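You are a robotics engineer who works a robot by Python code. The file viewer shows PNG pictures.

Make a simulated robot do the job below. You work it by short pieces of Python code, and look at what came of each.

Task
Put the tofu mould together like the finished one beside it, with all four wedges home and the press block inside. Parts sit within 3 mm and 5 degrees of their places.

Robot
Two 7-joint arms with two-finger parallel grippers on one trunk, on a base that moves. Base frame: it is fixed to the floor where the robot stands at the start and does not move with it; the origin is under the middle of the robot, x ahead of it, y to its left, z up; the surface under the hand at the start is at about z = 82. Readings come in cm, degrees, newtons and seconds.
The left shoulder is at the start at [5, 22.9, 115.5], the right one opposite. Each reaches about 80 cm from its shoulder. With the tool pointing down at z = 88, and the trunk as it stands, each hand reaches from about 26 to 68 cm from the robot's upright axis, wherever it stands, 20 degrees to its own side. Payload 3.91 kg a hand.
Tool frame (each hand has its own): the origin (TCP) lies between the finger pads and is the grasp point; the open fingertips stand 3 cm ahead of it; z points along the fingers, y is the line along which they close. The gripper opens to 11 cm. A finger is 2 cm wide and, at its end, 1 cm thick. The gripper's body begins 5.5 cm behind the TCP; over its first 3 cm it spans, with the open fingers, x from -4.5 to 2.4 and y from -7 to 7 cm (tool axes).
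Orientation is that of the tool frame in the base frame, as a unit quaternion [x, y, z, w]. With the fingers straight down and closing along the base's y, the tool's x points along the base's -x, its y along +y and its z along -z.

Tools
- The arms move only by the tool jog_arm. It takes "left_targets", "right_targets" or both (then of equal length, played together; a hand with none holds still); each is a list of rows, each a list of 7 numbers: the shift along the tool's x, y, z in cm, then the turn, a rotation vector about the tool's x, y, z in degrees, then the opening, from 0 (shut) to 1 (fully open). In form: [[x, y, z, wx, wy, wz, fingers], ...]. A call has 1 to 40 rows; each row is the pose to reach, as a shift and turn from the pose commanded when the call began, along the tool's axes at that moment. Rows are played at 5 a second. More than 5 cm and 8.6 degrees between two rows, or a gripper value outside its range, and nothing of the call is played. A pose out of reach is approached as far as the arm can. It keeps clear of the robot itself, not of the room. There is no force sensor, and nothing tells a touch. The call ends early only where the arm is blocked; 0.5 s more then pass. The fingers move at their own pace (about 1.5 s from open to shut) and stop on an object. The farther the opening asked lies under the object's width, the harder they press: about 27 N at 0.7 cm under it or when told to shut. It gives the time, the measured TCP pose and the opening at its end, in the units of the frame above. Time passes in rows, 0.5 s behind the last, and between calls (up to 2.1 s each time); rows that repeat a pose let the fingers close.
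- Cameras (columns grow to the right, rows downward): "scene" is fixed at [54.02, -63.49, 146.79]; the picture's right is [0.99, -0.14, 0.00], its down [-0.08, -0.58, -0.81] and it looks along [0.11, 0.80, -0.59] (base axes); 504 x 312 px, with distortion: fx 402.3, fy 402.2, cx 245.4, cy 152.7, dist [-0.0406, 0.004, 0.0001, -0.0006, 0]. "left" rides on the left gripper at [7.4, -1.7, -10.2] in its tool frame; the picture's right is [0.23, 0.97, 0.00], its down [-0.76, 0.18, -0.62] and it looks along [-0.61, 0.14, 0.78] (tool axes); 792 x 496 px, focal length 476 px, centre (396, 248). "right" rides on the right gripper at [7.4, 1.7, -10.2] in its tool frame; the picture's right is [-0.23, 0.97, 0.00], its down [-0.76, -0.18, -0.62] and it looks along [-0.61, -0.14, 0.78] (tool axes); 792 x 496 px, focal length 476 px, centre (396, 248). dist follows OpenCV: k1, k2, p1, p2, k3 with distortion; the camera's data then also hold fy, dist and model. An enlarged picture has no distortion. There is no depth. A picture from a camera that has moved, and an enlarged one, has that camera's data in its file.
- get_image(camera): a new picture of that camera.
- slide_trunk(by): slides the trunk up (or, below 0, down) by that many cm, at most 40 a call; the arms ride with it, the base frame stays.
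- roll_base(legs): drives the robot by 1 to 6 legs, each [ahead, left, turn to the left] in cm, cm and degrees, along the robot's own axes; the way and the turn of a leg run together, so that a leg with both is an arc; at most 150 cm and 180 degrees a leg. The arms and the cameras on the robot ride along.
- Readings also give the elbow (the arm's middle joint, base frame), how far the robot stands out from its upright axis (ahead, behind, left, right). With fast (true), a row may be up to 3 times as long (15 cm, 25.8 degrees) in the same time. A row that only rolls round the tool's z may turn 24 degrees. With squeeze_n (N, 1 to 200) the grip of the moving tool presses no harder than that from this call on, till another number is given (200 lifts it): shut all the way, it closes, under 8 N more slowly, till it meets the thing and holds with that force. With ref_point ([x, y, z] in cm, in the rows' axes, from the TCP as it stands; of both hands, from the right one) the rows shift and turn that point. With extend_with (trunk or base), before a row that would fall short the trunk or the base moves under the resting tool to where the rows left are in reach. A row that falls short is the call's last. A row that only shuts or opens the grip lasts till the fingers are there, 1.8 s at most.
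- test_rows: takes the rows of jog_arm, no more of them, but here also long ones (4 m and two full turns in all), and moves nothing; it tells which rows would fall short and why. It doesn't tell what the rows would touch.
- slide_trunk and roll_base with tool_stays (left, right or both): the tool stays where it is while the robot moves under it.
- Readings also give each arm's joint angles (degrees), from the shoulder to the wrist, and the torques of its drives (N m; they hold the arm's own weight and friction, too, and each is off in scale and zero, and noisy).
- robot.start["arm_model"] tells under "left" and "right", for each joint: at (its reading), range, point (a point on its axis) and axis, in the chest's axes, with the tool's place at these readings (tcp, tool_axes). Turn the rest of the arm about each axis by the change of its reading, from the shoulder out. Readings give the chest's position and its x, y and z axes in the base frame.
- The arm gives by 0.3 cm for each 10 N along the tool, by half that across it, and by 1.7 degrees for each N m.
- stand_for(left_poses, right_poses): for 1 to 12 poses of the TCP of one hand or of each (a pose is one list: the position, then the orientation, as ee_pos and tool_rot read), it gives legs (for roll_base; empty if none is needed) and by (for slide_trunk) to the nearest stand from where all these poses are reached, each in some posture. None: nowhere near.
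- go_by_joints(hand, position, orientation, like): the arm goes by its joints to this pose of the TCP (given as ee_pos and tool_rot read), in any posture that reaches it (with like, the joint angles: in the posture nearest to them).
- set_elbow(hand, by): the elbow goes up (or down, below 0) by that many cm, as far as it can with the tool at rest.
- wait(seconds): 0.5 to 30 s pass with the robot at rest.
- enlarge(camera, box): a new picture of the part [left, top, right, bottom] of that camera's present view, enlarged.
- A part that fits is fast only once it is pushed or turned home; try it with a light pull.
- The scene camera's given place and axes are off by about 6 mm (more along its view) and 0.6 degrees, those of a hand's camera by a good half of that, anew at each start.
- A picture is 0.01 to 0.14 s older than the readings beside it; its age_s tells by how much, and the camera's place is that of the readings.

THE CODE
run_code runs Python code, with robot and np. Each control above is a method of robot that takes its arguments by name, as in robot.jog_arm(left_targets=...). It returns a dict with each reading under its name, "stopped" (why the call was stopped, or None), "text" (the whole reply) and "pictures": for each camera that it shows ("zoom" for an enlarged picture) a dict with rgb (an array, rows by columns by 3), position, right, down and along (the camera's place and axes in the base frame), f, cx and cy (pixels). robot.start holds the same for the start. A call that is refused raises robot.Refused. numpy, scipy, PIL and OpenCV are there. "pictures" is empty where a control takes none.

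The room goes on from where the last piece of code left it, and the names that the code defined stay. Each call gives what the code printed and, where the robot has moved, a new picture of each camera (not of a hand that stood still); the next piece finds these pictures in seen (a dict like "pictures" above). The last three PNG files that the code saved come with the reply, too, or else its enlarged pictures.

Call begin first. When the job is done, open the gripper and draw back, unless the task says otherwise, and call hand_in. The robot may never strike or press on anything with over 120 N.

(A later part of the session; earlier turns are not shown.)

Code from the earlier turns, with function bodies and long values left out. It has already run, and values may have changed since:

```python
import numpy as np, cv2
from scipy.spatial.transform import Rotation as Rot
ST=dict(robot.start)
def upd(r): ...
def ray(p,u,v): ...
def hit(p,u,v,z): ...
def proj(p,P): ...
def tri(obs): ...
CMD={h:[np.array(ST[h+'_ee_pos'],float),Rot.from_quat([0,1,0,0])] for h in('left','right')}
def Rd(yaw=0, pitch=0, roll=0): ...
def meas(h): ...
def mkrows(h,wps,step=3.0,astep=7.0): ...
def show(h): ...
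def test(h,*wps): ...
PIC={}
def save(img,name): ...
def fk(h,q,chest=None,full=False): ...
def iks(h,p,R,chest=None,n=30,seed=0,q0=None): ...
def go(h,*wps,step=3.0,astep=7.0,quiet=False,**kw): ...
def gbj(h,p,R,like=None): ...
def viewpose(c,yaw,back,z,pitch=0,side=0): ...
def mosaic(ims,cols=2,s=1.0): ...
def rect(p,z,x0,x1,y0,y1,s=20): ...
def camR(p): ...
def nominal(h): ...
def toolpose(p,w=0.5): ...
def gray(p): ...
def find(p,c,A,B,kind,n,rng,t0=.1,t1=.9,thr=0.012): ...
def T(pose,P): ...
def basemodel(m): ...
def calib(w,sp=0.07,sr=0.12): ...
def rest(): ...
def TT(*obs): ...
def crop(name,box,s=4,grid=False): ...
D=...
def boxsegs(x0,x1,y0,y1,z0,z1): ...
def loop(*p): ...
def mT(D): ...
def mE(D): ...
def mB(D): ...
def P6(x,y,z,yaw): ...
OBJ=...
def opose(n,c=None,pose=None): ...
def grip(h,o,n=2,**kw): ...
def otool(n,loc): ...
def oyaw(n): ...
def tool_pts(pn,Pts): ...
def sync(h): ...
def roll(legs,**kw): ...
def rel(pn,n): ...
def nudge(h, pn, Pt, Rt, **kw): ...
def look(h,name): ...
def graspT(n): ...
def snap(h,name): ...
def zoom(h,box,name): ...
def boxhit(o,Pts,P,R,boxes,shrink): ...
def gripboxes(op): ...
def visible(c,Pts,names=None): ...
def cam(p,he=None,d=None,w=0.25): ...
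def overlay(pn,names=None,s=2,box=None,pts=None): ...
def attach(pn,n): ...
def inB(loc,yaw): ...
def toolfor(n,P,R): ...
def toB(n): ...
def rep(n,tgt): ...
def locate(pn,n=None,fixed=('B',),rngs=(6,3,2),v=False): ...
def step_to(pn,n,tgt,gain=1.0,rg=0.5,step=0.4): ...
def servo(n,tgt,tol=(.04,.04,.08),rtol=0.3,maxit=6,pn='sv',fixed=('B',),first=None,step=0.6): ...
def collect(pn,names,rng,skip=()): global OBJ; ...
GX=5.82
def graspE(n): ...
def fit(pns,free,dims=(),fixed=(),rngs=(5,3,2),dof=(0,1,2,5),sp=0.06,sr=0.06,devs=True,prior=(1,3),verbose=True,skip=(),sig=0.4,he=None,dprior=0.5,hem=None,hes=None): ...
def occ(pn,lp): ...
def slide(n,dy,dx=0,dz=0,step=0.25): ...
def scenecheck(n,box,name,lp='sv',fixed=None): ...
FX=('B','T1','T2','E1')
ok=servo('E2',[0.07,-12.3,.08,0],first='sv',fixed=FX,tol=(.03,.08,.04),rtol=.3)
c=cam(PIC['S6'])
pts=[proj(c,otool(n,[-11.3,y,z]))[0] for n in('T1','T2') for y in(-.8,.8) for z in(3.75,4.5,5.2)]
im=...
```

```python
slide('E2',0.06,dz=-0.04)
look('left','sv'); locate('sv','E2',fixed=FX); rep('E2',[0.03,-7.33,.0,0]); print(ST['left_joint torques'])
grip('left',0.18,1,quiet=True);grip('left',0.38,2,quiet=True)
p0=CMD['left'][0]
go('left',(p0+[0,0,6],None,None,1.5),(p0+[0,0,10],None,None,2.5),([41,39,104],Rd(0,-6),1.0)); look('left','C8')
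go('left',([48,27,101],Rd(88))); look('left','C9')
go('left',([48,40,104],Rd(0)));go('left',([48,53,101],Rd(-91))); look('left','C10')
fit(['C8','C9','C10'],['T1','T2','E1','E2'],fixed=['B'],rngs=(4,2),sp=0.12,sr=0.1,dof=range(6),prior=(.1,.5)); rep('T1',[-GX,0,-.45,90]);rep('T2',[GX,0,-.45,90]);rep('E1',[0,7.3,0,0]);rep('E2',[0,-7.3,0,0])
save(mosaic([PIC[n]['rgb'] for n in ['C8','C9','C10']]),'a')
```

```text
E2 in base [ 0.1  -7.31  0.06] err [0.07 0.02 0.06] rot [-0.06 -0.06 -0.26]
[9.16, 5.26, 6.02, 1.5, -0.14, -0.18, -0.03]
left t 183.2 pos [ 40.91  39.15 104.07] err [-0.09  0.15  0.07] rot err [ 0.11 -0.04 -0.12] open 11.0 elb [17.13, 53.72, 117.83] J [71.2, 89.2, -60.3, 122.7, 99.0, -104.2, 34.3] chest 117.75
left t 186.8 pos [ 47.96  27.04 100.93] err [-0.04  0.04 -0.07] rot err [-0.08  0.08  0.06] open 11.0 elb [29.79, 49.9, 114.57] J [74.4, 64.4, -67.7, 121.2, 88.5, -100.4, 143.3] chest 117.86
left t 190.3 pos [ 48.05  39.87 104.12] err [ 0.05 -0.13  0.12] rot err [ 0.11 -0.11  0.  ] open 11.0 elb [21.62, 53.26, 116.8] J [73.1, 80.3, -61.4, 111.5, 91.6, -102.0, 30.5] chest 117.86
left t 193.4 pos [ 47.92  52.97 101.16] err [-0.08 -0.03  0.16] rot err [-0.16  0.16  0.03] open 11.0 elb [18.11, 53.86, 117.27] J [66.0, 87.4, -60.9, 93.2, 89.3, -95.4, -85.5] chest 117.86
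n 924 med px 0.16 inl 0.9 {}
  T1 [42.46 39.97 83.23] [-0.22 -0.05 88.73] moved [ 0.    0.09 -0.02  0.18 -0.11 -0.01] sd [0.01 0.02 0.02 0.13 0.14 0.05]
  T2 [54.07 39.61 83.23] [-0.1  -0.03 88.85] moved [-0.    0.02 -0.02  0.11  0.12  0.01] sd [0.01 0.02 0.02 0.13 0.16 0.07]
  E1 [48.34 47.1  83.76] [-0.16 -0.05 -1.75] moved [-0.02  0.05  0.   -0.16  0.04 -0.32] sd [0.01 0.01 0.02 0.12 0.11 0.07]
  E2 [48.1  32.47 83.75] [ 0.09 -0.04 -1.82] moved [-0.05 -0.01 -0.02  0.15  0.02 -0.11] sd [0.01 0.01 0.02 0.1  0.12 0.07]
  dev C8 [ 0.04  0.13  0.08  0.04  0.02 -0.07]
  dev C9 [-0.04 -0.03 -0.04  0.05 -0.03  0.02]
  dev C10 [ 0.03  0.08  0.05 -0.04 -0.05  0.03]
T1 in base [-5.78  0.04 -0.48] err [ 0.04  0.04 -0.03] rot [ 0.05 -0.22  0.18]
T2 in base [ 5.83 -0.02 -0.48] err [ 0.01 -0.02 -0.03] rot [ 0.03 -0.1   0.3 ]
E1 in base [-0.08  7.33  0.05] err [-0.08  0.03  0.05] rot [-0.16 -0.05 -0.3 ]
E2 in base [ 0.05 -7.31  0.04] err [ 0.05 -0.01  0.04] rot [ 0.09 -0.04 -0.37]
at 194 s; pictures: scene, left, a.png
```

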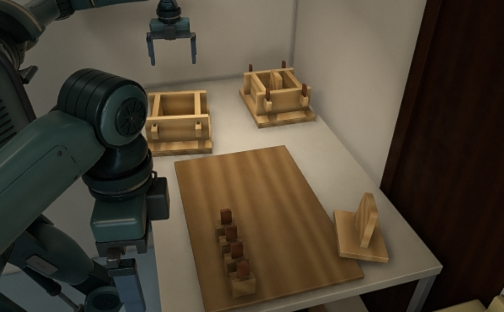

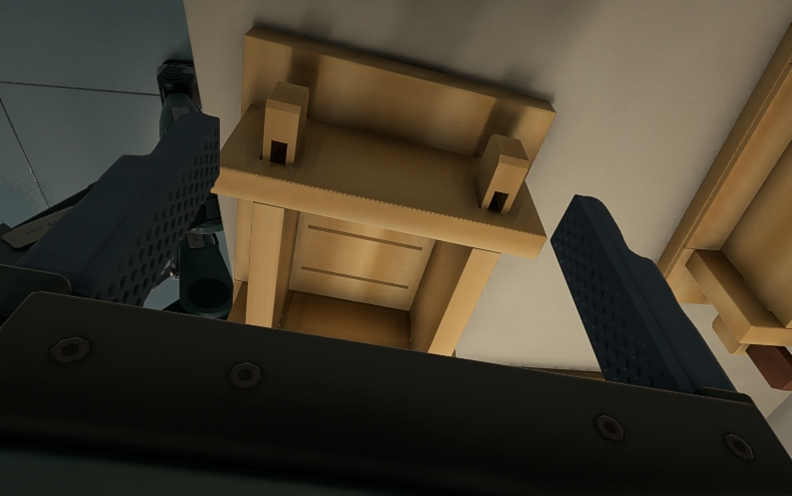

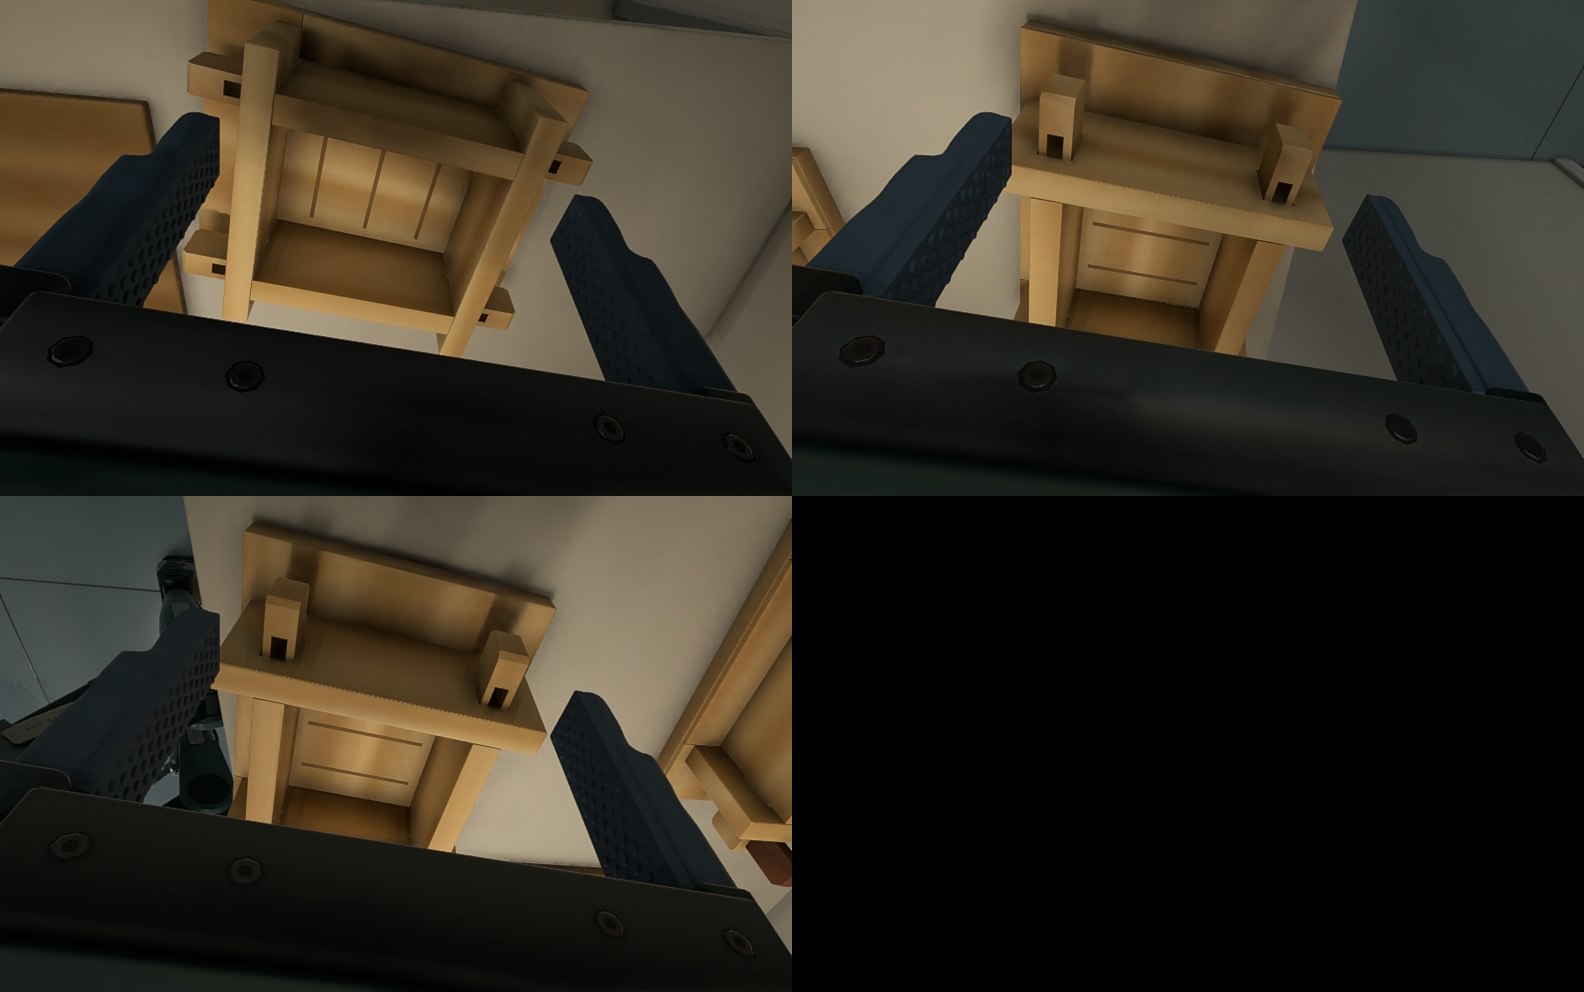

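```python
go('left',([55,45,104],Rd(-10,0)))
go('left',([66,48,104],Rd(7,0))); look('left','M0')
go('left',([72,36,103],Rd(60,0))); look('left','M1')
test('left',([73,31,101],Rd(75,5)))
go('left',([66,38,95],Rd(10,35))); look('left','M2')
save(mosaic([PIC[n]['rgb'] for n in ['M0','M1','M2']]),'a')
```

```text
left t 197.3 pos [ 54.97  44.91 104.03] err [-0.03 -0.09  0.03] rot err [-0.09  0.24  0.13] open 11.0 elb [26.77, 51.56, 115.05] J [70.7, 69.9, -55.5, 89.8, 83.3, -106.3, 7.0] chest 117.86
left t 198.6 pos [ 65.85  47.94 104.05] err [-0.15 -0.06  0.05] rot err [-0.14  0.34 -0.12] open 11.0 elb [37.28, 44.74, 115.79] J [81.9, 47.4, -58.3, 49.2, 68.6, -105.7, 4.1] chest 117.86
left t 201.4 pos [ 71.94  35.82 103.17] err [-0.06 -0.18  0.17] rot err [-0.02  0.26  0.  ] open 11.0 elb [42.63, 36.68, 115.68] J [83.7, 29.9, -57.8, 40.4, 63.8, -104.0, 65.6] chest 117.78
every row is in reach
left t 204.2 pos [65.81 38.   95.17] err [-0.19  0.    0.17] rot err [0.13 0.07 0.27] open 11.0 elb [28.48, 49.88, 110.28] J [56.7, 63.1, -60.2, 98.1, 51.2, -65.8, 46.2] chest 118.05
at 205 s; pictures: scene, left, a.png
```

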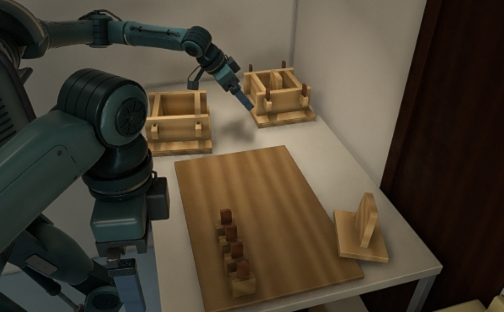

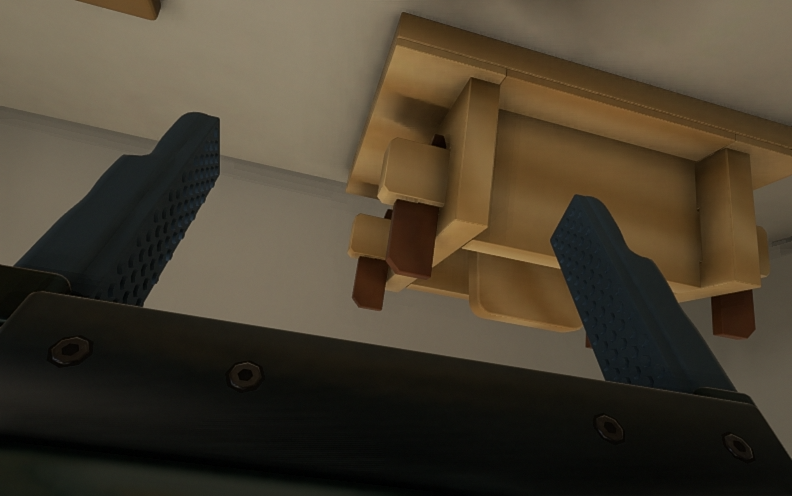

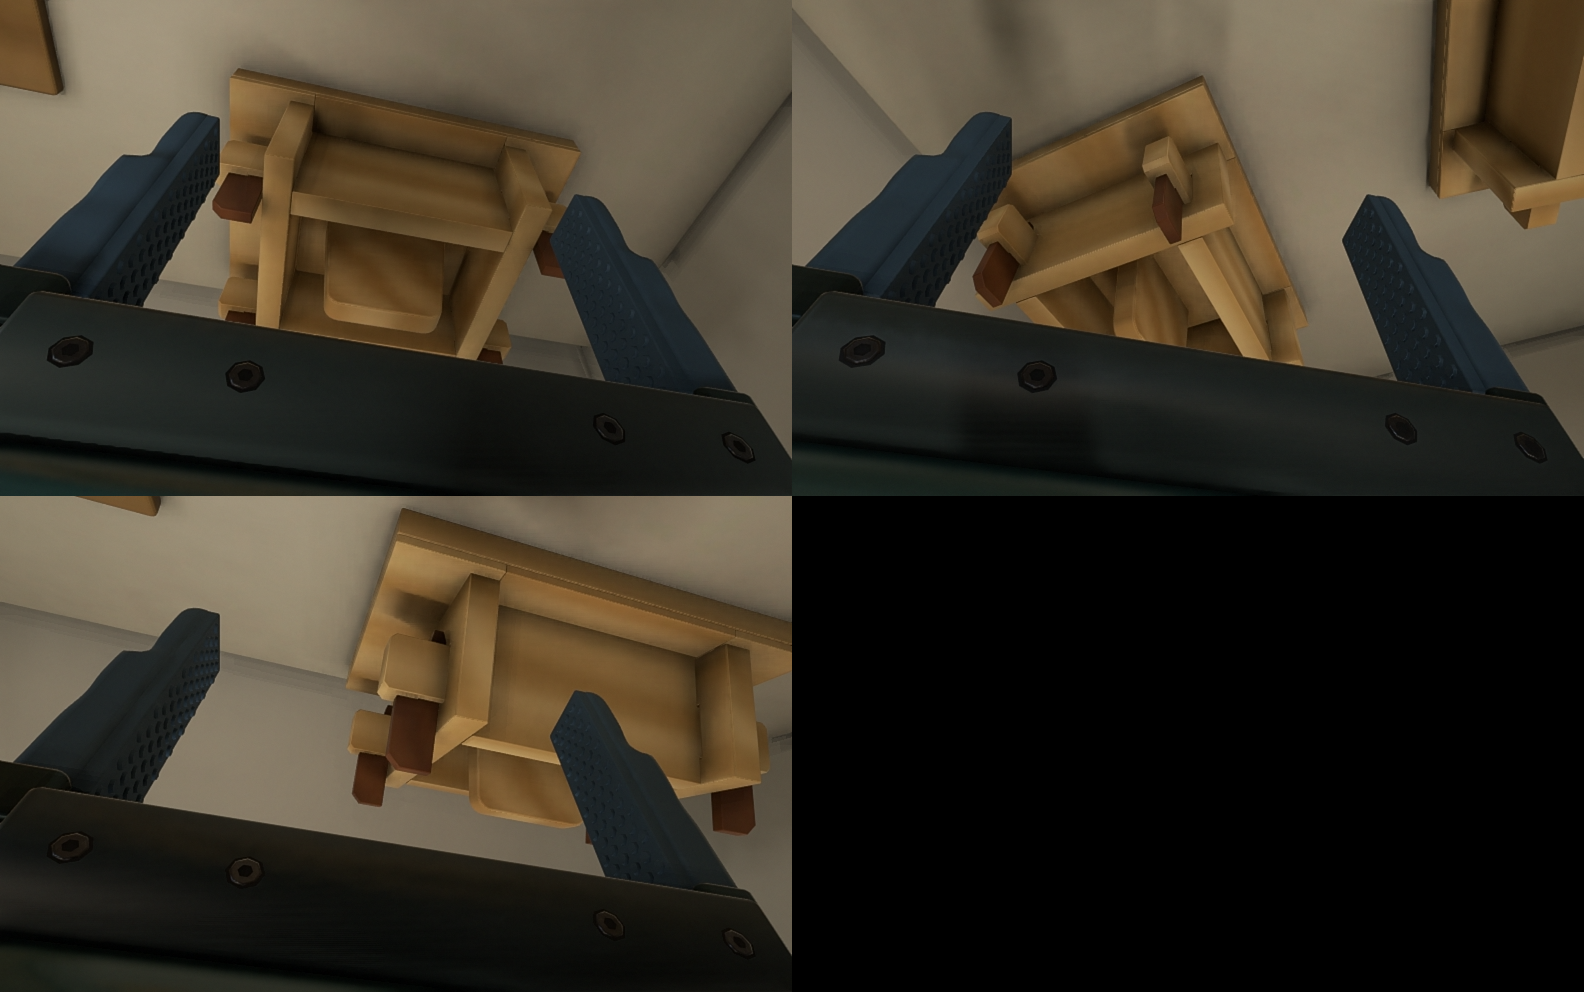

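```python
zoom('left',[330,110,490,320],'M2z')
def compound(parts):
    def f(D):
        S=[];Bx=[]
        for g,(P,R) in parts:
            s,b=g(D)
            S+=[(R.apply(a)+P,R.apply(c)+P,k) for a,c,k in s if k in('step','seam','rim')and not(g is mB and k=='step')]
            for q in b:
                A=R.apply(q[0::2])+P;C=R.apply(q[1::2])+P;Bx.append([v for i in range(3) for v in sorted((A[i],C[i]))])
        return S,Bx
    return f
mM=compound([(mB,P6(0,0,0,0)),(mT,P6(5.8,0,-.48,90)),(mT,P6(-5.8,0,-.48,90)),(mE,P6(0,7.3,0.02,0)),(mE,P6(0,-7.3,0.02,0))])
c1=TT(('M0',230,78),('M1',408,86),('M2',398,38)); c2=hit(cam(PIC['M0']),579,151,c1[2]); print(c1,c2)
yaw=np.degrees(np.arctan2(*(c2-c1[:3])[[1,0]]))-90; ctr=c1[:3]+Rot.from_euler('z',yaw,degrees=True).apply([9.2,12,0]); print(ctr,yaw)
OBJ['BM']=[mM,P6(*ctr[:2],83.72,yaw)]
PIC['M2z']['grp']='M2'
fit(['M0','M1','M2','M2z'],['BM'],rngs=(8,4,2),sp=0.1,sr=0.1)
save(overlay('M2z',['BM'],s=2),'a'); save(overlay('M0',['BM'],s=3,box=[190,50,620,370]),'b')
```

```text
[72.   38.62 83.37  0.16] [68.74 62.28 83.37]
[79.48 51.76 83.37] 7.846383899512233
n 777 med px 0.37 inl 0.75 {}
  BM [79.36 51.66 83.82] [0.  0.  7.6] moved [-0.12 -0.1   0.1   0.    0.   -0.25] sd [0.06 0.06 0.06 0.06]
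  dev M0 [ 0.05  0.04 -0.06  0.03  0.07 -0.04]
  dev M1 [ 0.01 -0.05  0.03 -0.09  0.01  0.04]
  dev M2 [-0.06  0.01  0.03 -0.08  0.1   0.  ]
at 205 s; pictures: a.png, b.png
```

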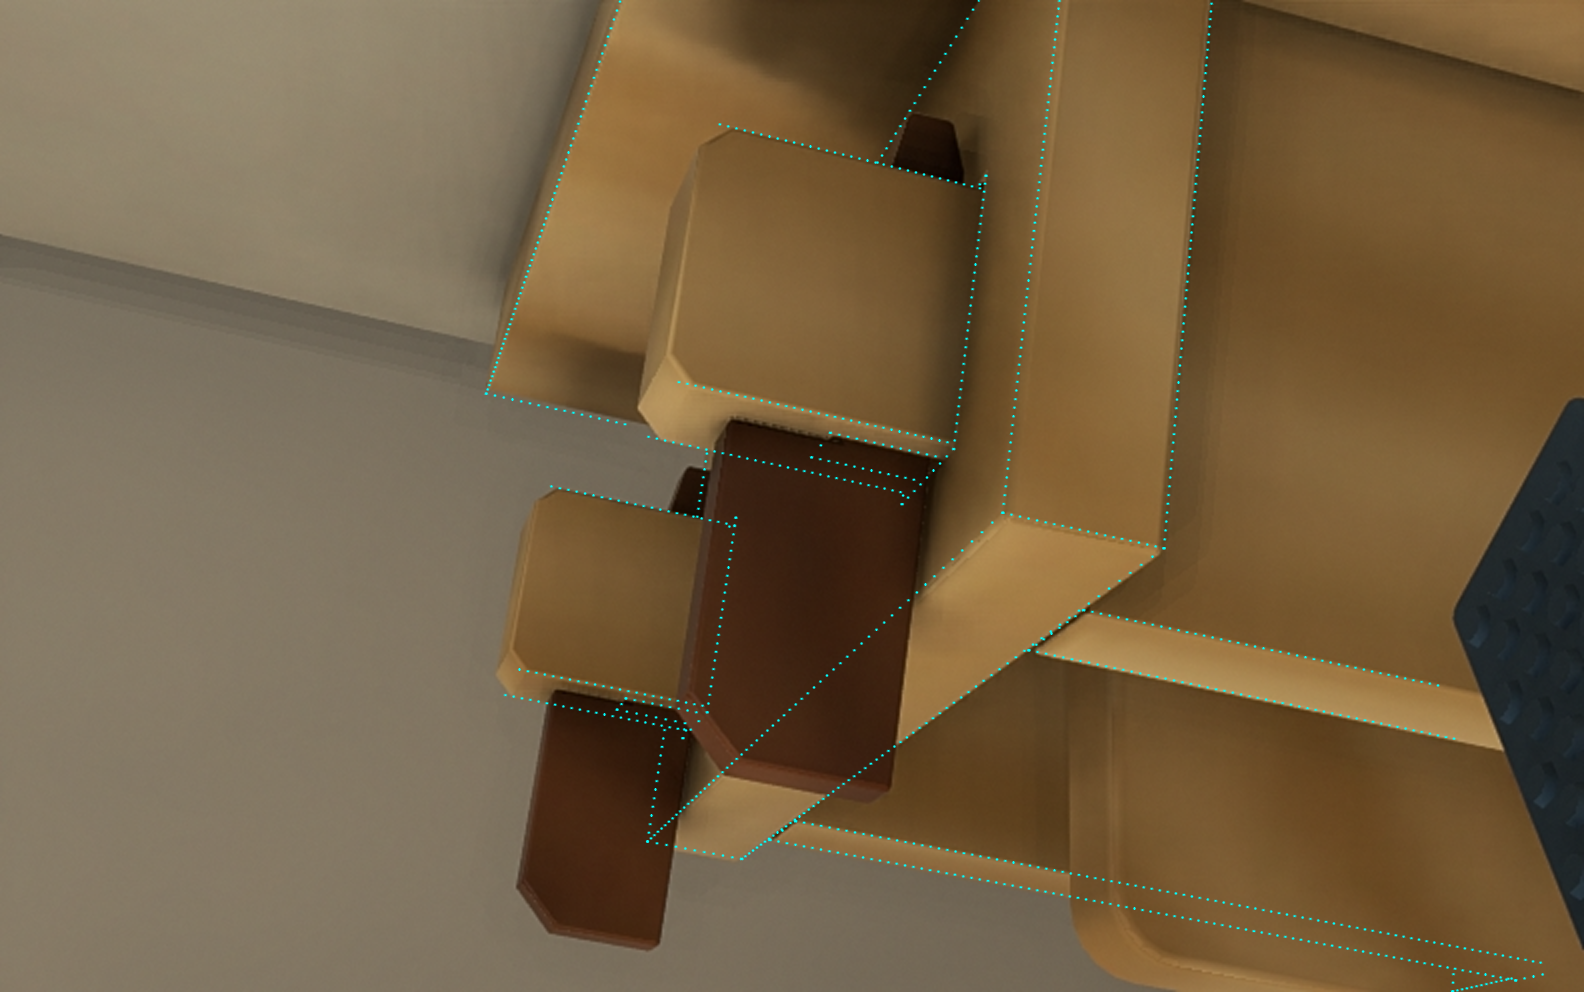

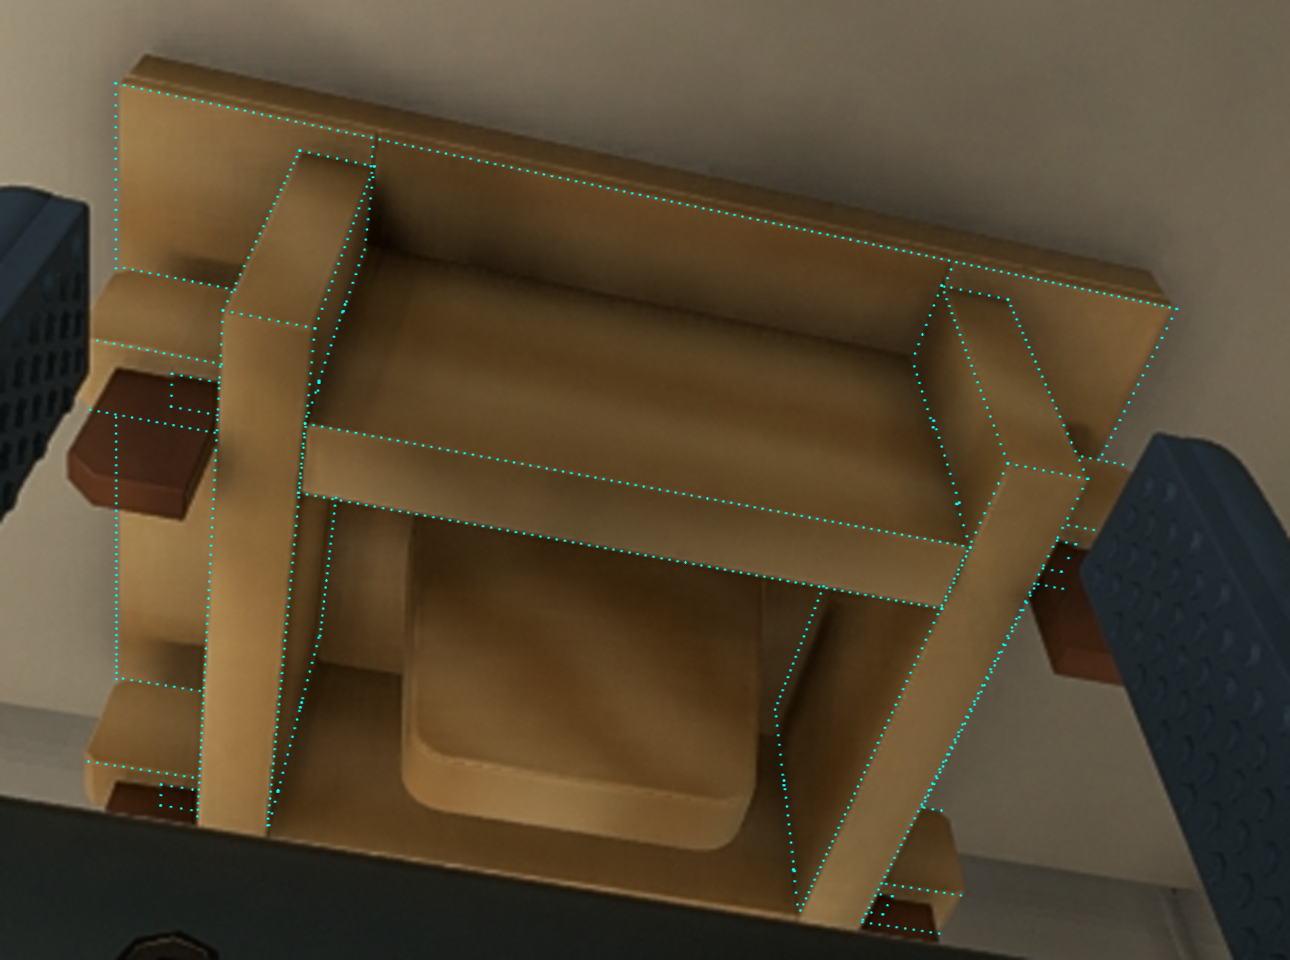

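```python
def onplane(pn,n,u,v,ax,val):
    o,d=ray(cam(PIC[pn]),u,v);P,R=OBJ[n][1];o=R.inv().apply(o-P);d=R.inv().apply(d);return o+d*(val-o[ax])/d[ax]
for nm,(u,v) in dict(head_out_bot=(731,420),head_in_bot=(941,459),head_out_top=(694,688),cham=(740,755),head_in_top=(890,788),tip_out=(909,114),tip_in=(953,120),sh_out=(893,164),sh_in=(964,180),step=(838,441)).items():
    print(nm,onplane('M2z','BM',u/2,v/2,0,-6.15))
print('back',onplane('M2z','BM',872/2,802/2,2,9.5),onplane('M2z','BM',890/2,788/2,2,9.5))
for nm,(u,v) in dict(h1=(408,520),h2=(762,578),top1=(440,760),top2=(725,800)).items():
    print('handle',nm,onplane('M0','BM',190+u/3,50+v/3,0,-0.8))
go('left',([62,36,104],Rd(10,10)),([55,10,103],Rd(7,0)))
test('left',([50,-8,100],Rd(7,0)),([56,-3,91],Rd(7,0)),([58,-17,91],Rd(7,0)))
go('right',([44,-38,112],Rd(0,0)))
go('left',([50,-7,101],Rd(7,0))); look('left','W0')
```

```text
head_out_bot [ -6.15 -10.34   6.04]
head_in_bot [-6.15 -8.07  5.95]
head_out_top [ -6.15 -10.31   8.93]
cham [-6.15 -9.75  9.51]
head_in_top [-6.15 -8.19  9.55]
tip_out [-6.15 -8.89  2.05]
tip_in [-6.15 -8.39  1.99]
sh_out [-6.15 -9.    2.7 ]
sh_in [-6.15 -8.19  2.68]
step [-6.15 -9.19  6.01]
back [-5.25 -8.11  9.5 ] [-5.96 -8.13  9.5 ]
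handle h1 [-0.8  -4.55  1.99]
handle h2 [-0.8   4.33  1.76]
handle top1 [-0.8  -2.94  9.75]
handle top2 [-0.8   2.96  9.6 ]
left t 207.8 pos [ 54.9    9.95 103.22] err [-0.1  -0.05  0.22] rot err [ 0.24 -0.1   0.22] open 11.0 elb [42.81, 36.73, 115.27] J [83.8, 29.4, -74.2, 99.9, 86.6, -103.5, 76.4] chest 117.85
left hand would fall short: row 6 (row 6: joint 2 at its end (1 is at the shoulder); short by 0.3 cm and 0.0 degrees; the last pose is in reach with the trunk moved by -5.0 cm; with extend_with the robot looks for a place from which the rows are in reach)
right t 208.9 pos [ 43.85 -38.15 111.85] err [-0.15 -0.15 -0.15] rot err [0.11 0.   0.11] open 10.99 elb [20.32, -53.42, 119.95] J [108.8, 83.1, -84.0, 117.3, -76.0, 110.5, -143.2] chest 117.85
left t 211.0 pos [ 50.03  -6.93 101.05] err [0.03 0.07 0.05] rot err [ 0.01 -0.11  0.11] open 11.0 elb [45.74, 22.57, 115.64] J [84.1, 2.7, -80.7, 89.6, 83.9, -99.0, 93.0] chest 118.47
at 212 s; pictures: scene, right, left
```

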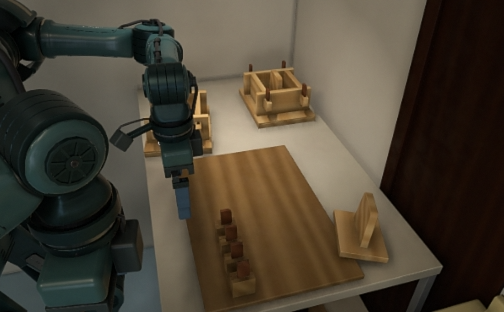

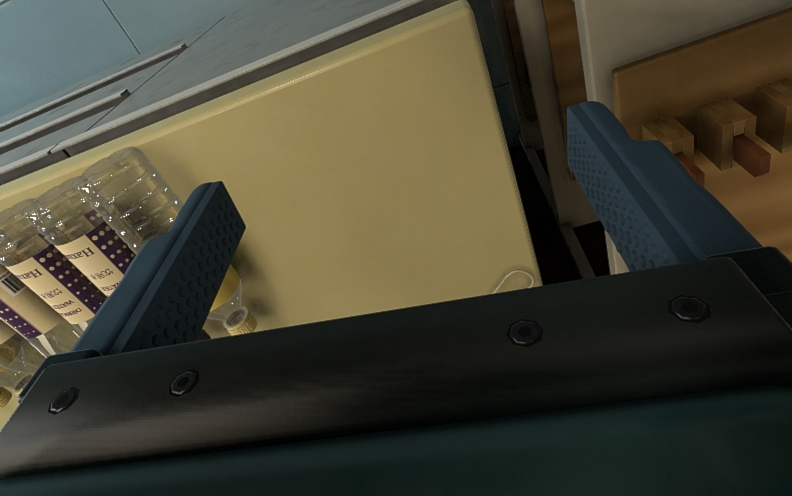

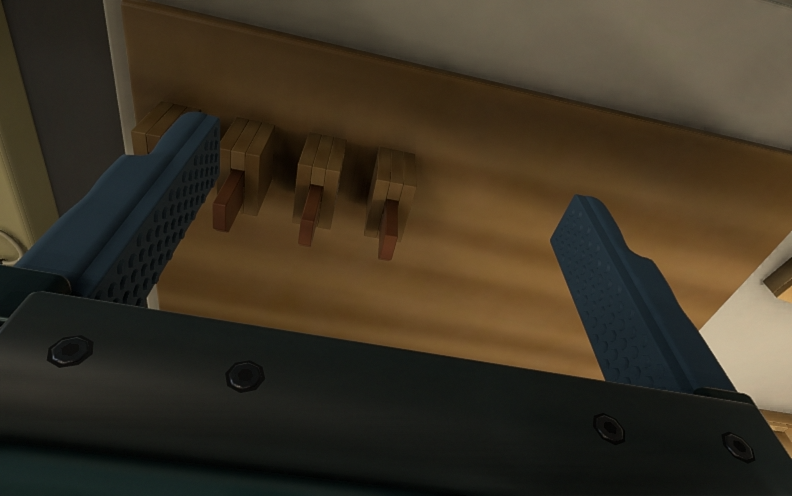

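```python
pr=seen['right']; print('bottle',hit(pr,140,160,78.3),hit(pr,238,320,100),hit(pr,238,320,105))
zoom('left',[190,110,440,280],'W0z'); PIC['W0z']['grp']='W0'
go('right',([40,-32,114],Rd(0,0)))
roll([[0,-7,0]])
WC=[56.8,-8,0]
go('left',viewpose(WC,-40,8,99)); look('left','W1')
go('left',viewpose(WC,-90,9,98)); look('left','W2')
go('left',viewpose(WC,-135,6,99)); look('left','W3')
go('left',viewpose(WC,-172.5,6,99,0,-2)); look('left','W4')
save(mosaic([PIC[n]['rgb'] for n in ['W1','W2','W3','W4']]),'a'); save(PIC['W0z']['rgb'],'b')
```

```text
bottle [ 53.02 -67.19  78.3 ] [ 57.   -52.12 100.  ] [ 52.3  -48.55 105.  ]
right t 212.6 pos [ 39.91 -32.12 113.82] err [-0.09 -0.12 -0.18] rot err [-0.11 -0.11  0.11] open 10.99 elb [21.86, -53.0, 121.41] J [110.8, 80.1, -79.9, 128.3, -67.2, 111.2, -127.2] chest 118.47
None [9.91, -7.06, 0.3] [44.7, 29.5, 29.5, 59.5]
left t 214.7 pos [ 50.12 -13.94 101.11] err [0.1  0.11 0.03] rot err [ 0.01 -0.01 -0.01] open 11.0 elb [45.6, 15.58, 115.83] J [84.2, 2.6, -80.6, 89.5, 83.9, -99.0, 92.9] chest 118.48
right t 214.7 pos [ 39.96 -39.1  113.82] err [-0.03 -0.06 -0.06] rot err [ 0.08  0.09 -0.06] open 10.99 elb [21.71, -60.06, 121.45] J [110.8, 80.2, -80.0, 128.2, -67.2, 111.1, -127.4] chest 118.48
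left t 216.5 pos [50.77 -2.81 99.16] err [0.1  0.05 0.16] rot err [-0.15 -0.07 -0.24] open 11.0 elb [43.97, 26.21, 114.54] J [81.5, 23.1, -80.9, 104.7, 83.8, -97.2, 40.3] chest 118.48
left t 219.0 pos [56.68  0.99 98.09] err [-0.12 -0.01  0.09] rot err [ 0.    0.   -0.32] open 11.0 elb [43.38, 28.08, 115.02] J [82.7, 26.2, -83.0, 94.1, 83.8, -94.3, -23.2] chest 118.49
left t 221.2 pos [61.   -3.77 99.07] err [-0.04 -0.01  0.07] rot err [ 0.32  0.13 -0.08] open 11.0 elb [45.38, 21.41, 116.27] J [85.2, 14.0, -83.8, 76.6, 84.3, -94.2, -73.0] chest 118.52
left t 223.5 pos [62.45 -5.26 99.02] err [-0.04 -0.03  0.02] rot err [-0.11 -0.12 -0.28] open 11.0 elb [45.69, 19.9, 116.3] J [85.5, 10.3, -83.7, 70.5, 83.9, -93.6, -113.1] chest 118.52
at 224 s; pictures: scene, right, left, a.png, b.png
```

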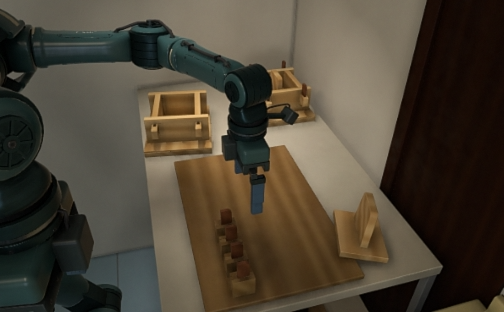

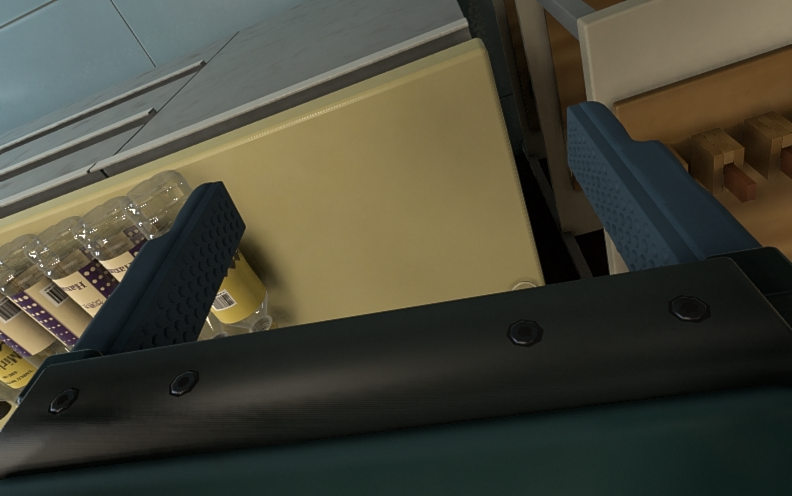

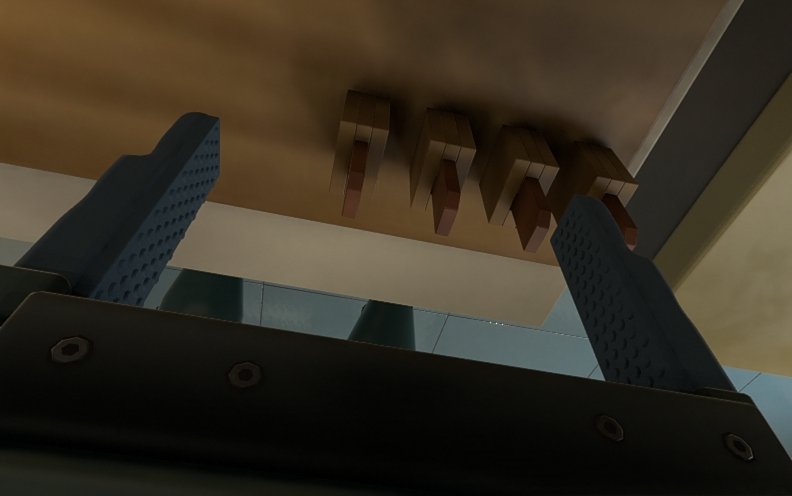

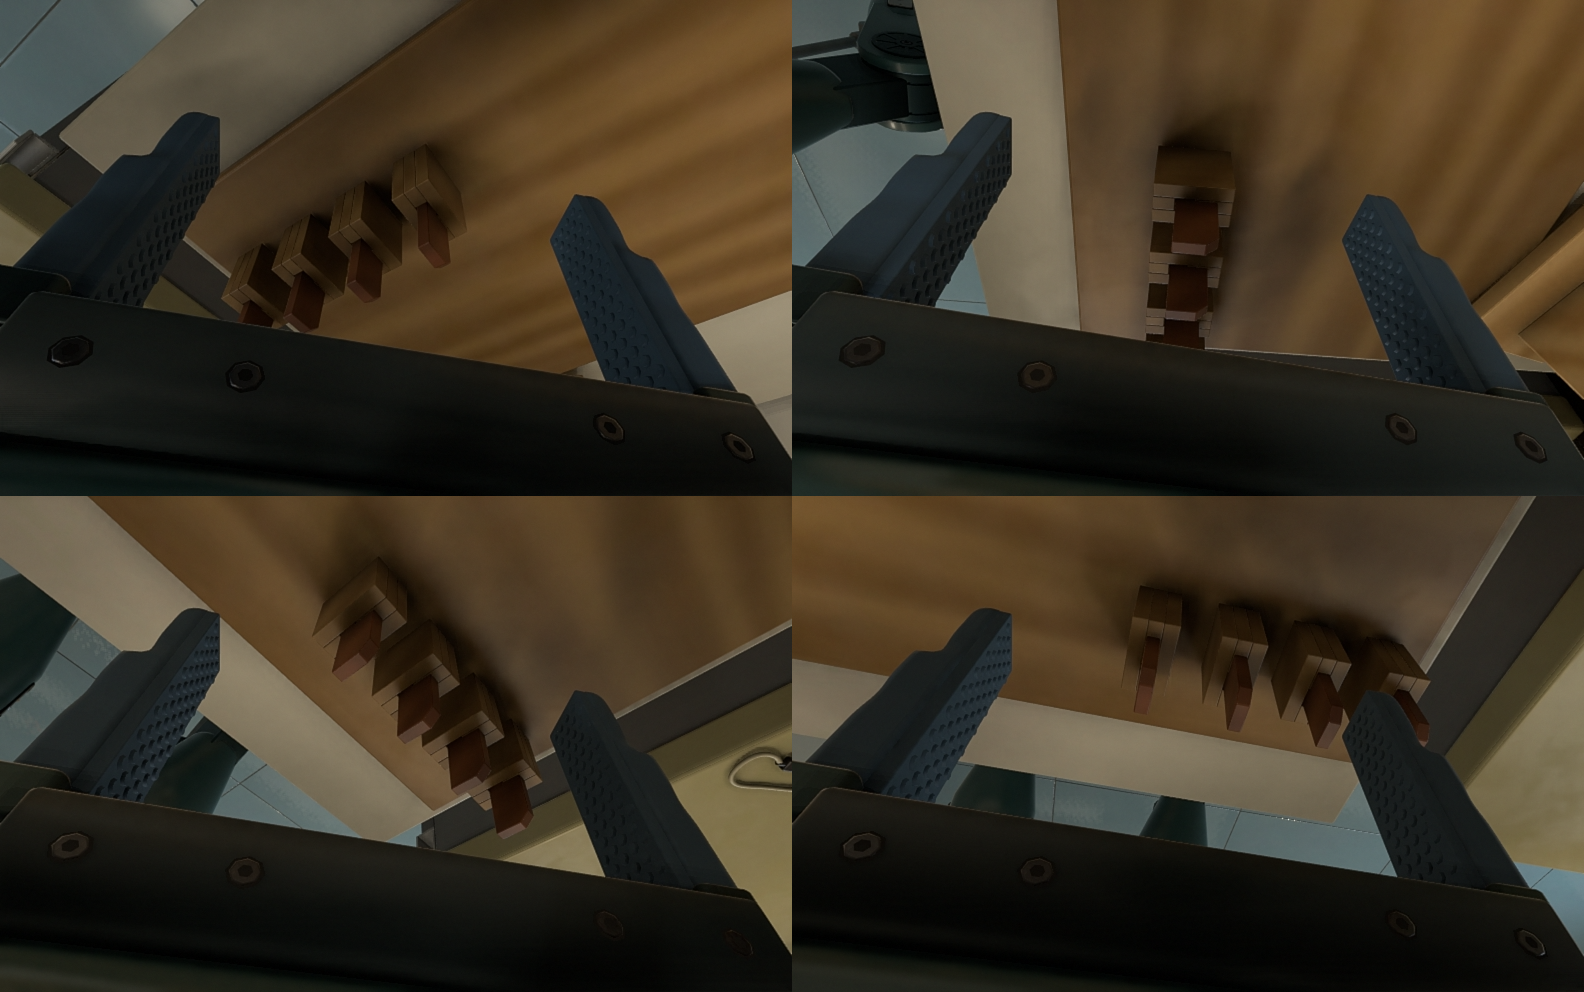

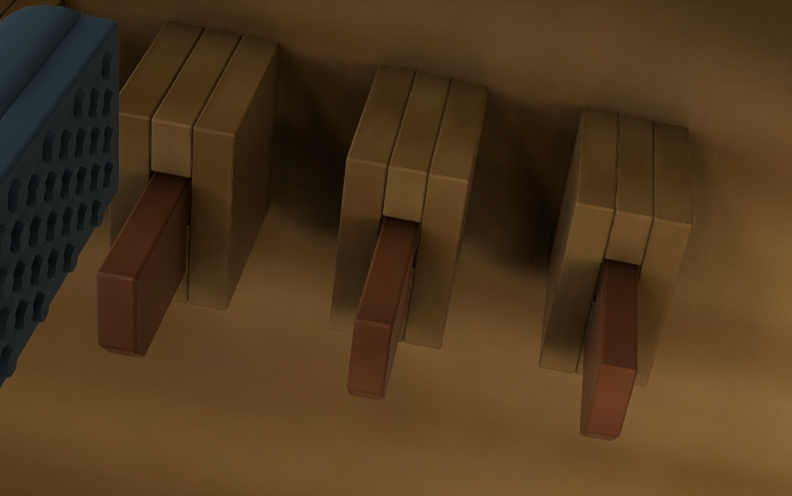

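```python
print('W1 top inner',TT(('W0z',618,362),('W4',349,217),('W2',380,247)))
print('W2 top inner',TT(('W0z',373,322),('W4',441,236),('W2',377,312)))
print('W3 top inner',TT(('W0z',118,275),('W4',530,250)))
print('H1 top -x +y',TT(('W0z',691,224),('W2',362,182),('W1',413,158)))
print('H1 top +x +y',TT(('W4',340,121),('W2',442,193)))
print('H1 top +x -y',TT(('W4',389,130),('W3',407,118)))
print('H1 bot +x +y',TT(('W4',348,91),('W2',438,152),('W3',379,61)))
D.update(wt=0.3,wh=3.5,ww=2.2,wc=0.6,ws=1.1,ws2=0.88,wl=4.0,wl2=3.3,wx0=0.28,wx1=0.78,hx0=-1.0,hx1=2.9,hy=1.15,hz=4.5)
def mW(D):
    t,h,w,c=D['wt'],D['wh'],D['ww'],D['wc']
    o=[(0,-D['wl2']),(0,0),(0,h),(w-c,h),(w,h-c),(w,0),(D['ws'],0),(D['ws2'],-D['wl2']),(D['wx1'],-D['wl']),(D['wx0'],-D['wl'])];S=[]
    for y in(-t,t): S+=loop(*[[x,y,z] for x,z in o])
    S+=[([x,-t,z],[x,t,z]) for x,z in o[2:6]+o[8:]]
    return [(a,b,'step') for a,b in S],[[0,w-c,-t,t,0,h],[0,w-c/2,-t,t,0,h-c/2],[0,w,-t,t,0,h-c],[0,D['ws2'],-t,t,-D['wl2'],0.1],[0,(D['ws']+D['ws2'])/2,-t,t,-D['wl2']/2,0.1],[D['wx0'],D['wx1'],-t,t,-D['wl'],0]]
def mH(D):
    b=[D['hx0'],D['hx1'],-D['hy'],D['hy'],-D['hz'],0]
    return [(a,c,'step') for a,c in boxsegs(*b)],[b]
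```

```text
W1 top inner [57.04 -4.83 90.58  0.1 ]
W2 top inner [57.7  -9.24 90.62  0.16]
W3 top inner [ 58.27 -13.76  90.57   0.05]
H1 top -x +y [55.49 -4.03 86.46  0.87]
H1 top +x +y [59.9  -3.17 87.36  0.09]
H1 top +x -y [60.29 -5.41 86.88  0.16]
H1 bot +x +y [59.9  -3.18 83.1   0.07]
at 224 s; pictures: none, as the robot has not moved
```

```python
WP=[]
for i in range(4):
    q=np.array([57.07,-4.8,87.08])+i*Rot.from_euler('z',7.6,degrees=True).apply([0,-4.5,0])
    OBJ['W%d'%(i+1)]=[mW,P6(*q,7.6)];OBJ['H%d'%(i+1)]=[mH,P6(*q,7.6)]
D.update(hx0=-1.1,hx1=3.0,hy=1.13,hz=4.1)
WN=['W1','W2','W3','W4'];HN=['H1','H2','H3','H4']
for k in ['W0','W0z','W1','W2','W3','W4']: PIC['v'+k]=PIC[k]
PIC['vW0z']['grp']='vW0'
VP=['vW0','vW0z','vW1','vW2','vW3','vW4']
save(mosaic([overlay('vW0z',WN+HN,s=1),overlay('vW1',WN+HN,s=2.4,box=[190,130,520,336]),overlay('vW3',WN+HN,s=1.7,box=[200,50,660,342]),overlay('vW4',WN+HN,s=2.4,box=[320,70,650,276])]),'a')
fit(VP,WN+HN,dims='wt wh ww wc hx0 hx1 hy hz'.split(),rngs=(6,4,3,2),sp=0.08,sr=0.08,prior=(.3,1))
save(mosaic([overlay('vW0z',WN+HN,s=1),overlay('vW1',WN+HN,s=2.4,box=[190,130,520,336]),overlay('vW3',WN+HN,s=1.7,box=[200,50,660,342]),overlay('vW4',WN+HN,s=2.4,box=[320,70,650,276])]),'b')
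```

```text
n 1542 med px 0.29 inl 0.84 {'wt': 0.338, 'wh': 3.649, 'ww': 2.152, 'wc': 0.598, 'hx0': -1.182, 'hx1': 3.014, 'hy': 1.195, 'hz': 4.169}
  W1 [57.07 -4.82 87.05] [0.   0.   7.61] moved [-0.   -0.02 -0.03  0.    0.    0.01] sd [0.04 0.04 0.06 0.18]
  W2 [57.67 -9.28 87.05] [0.   0.   7.87] moved [ 0.   -0.02 -0.03  0.    0.    0.27] sd [0.04 0.04 0.06 0.2 ]
  W3 [ 58.26 -13.74  87.04] [0.   0.   6.92] moved [-0.   -0.02 -0.04  0.    0.   -0.68] sd [0.04 0.05 0.06 0.19]
  W4 [ 58.86 -18.2   87.06] [0.   0.   7.41] moved [ 0.01 -0.02 -0.02  0.    0.   -0.19] sd [0.04 0.06 0.07 0.8 ]
  H1 [57.08 -4.81 87.06] [0.   0.   7.51] moved [ 0.01 -0.01 -0.02  0.    0.   -0.09] sd [0.14 0.04 0.06 0.1 ]
  H2 [57.67 -9.29 87.06] [0.   0.   7.63] moved [ 0.01 -0.03 -0.02  0.    0.    0.03] sd [0.14 0.04 0.06 0.1 ]
  H3 [ 58.27 -13.78  87.05] [0.   0.   7.74] moved [ 0.01 -0.06 -0.03  0.    0.    0.14] sd [0.14 0.05 0.06 0.1 ]
  H4 [ 58.85 -18.21  87.07] [0.   0.   6.98] moved [-0.   -0.03 -0.01  0.    0.   -0.62] sd [0.14 0.06 0.06 0.31]
  dev vW0 [ 0.02  0.04 -0.03  0.03  0.08  0.02]
  dev vW1 [ 0.03  0.04  0.03 -0.02  0.06 -0.01]
  dev vW2 [-0.05  0.02  0.03  0.03  0.04 -0.03]
  dev vW3 [ 0.    0.01  0.05 -0.01  0.05  0.01]
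  dev vW4 [ 0.   -0.1  -0.07  0.    0.04  0.03]
at 224 s; pictures: a.png, b.png
```

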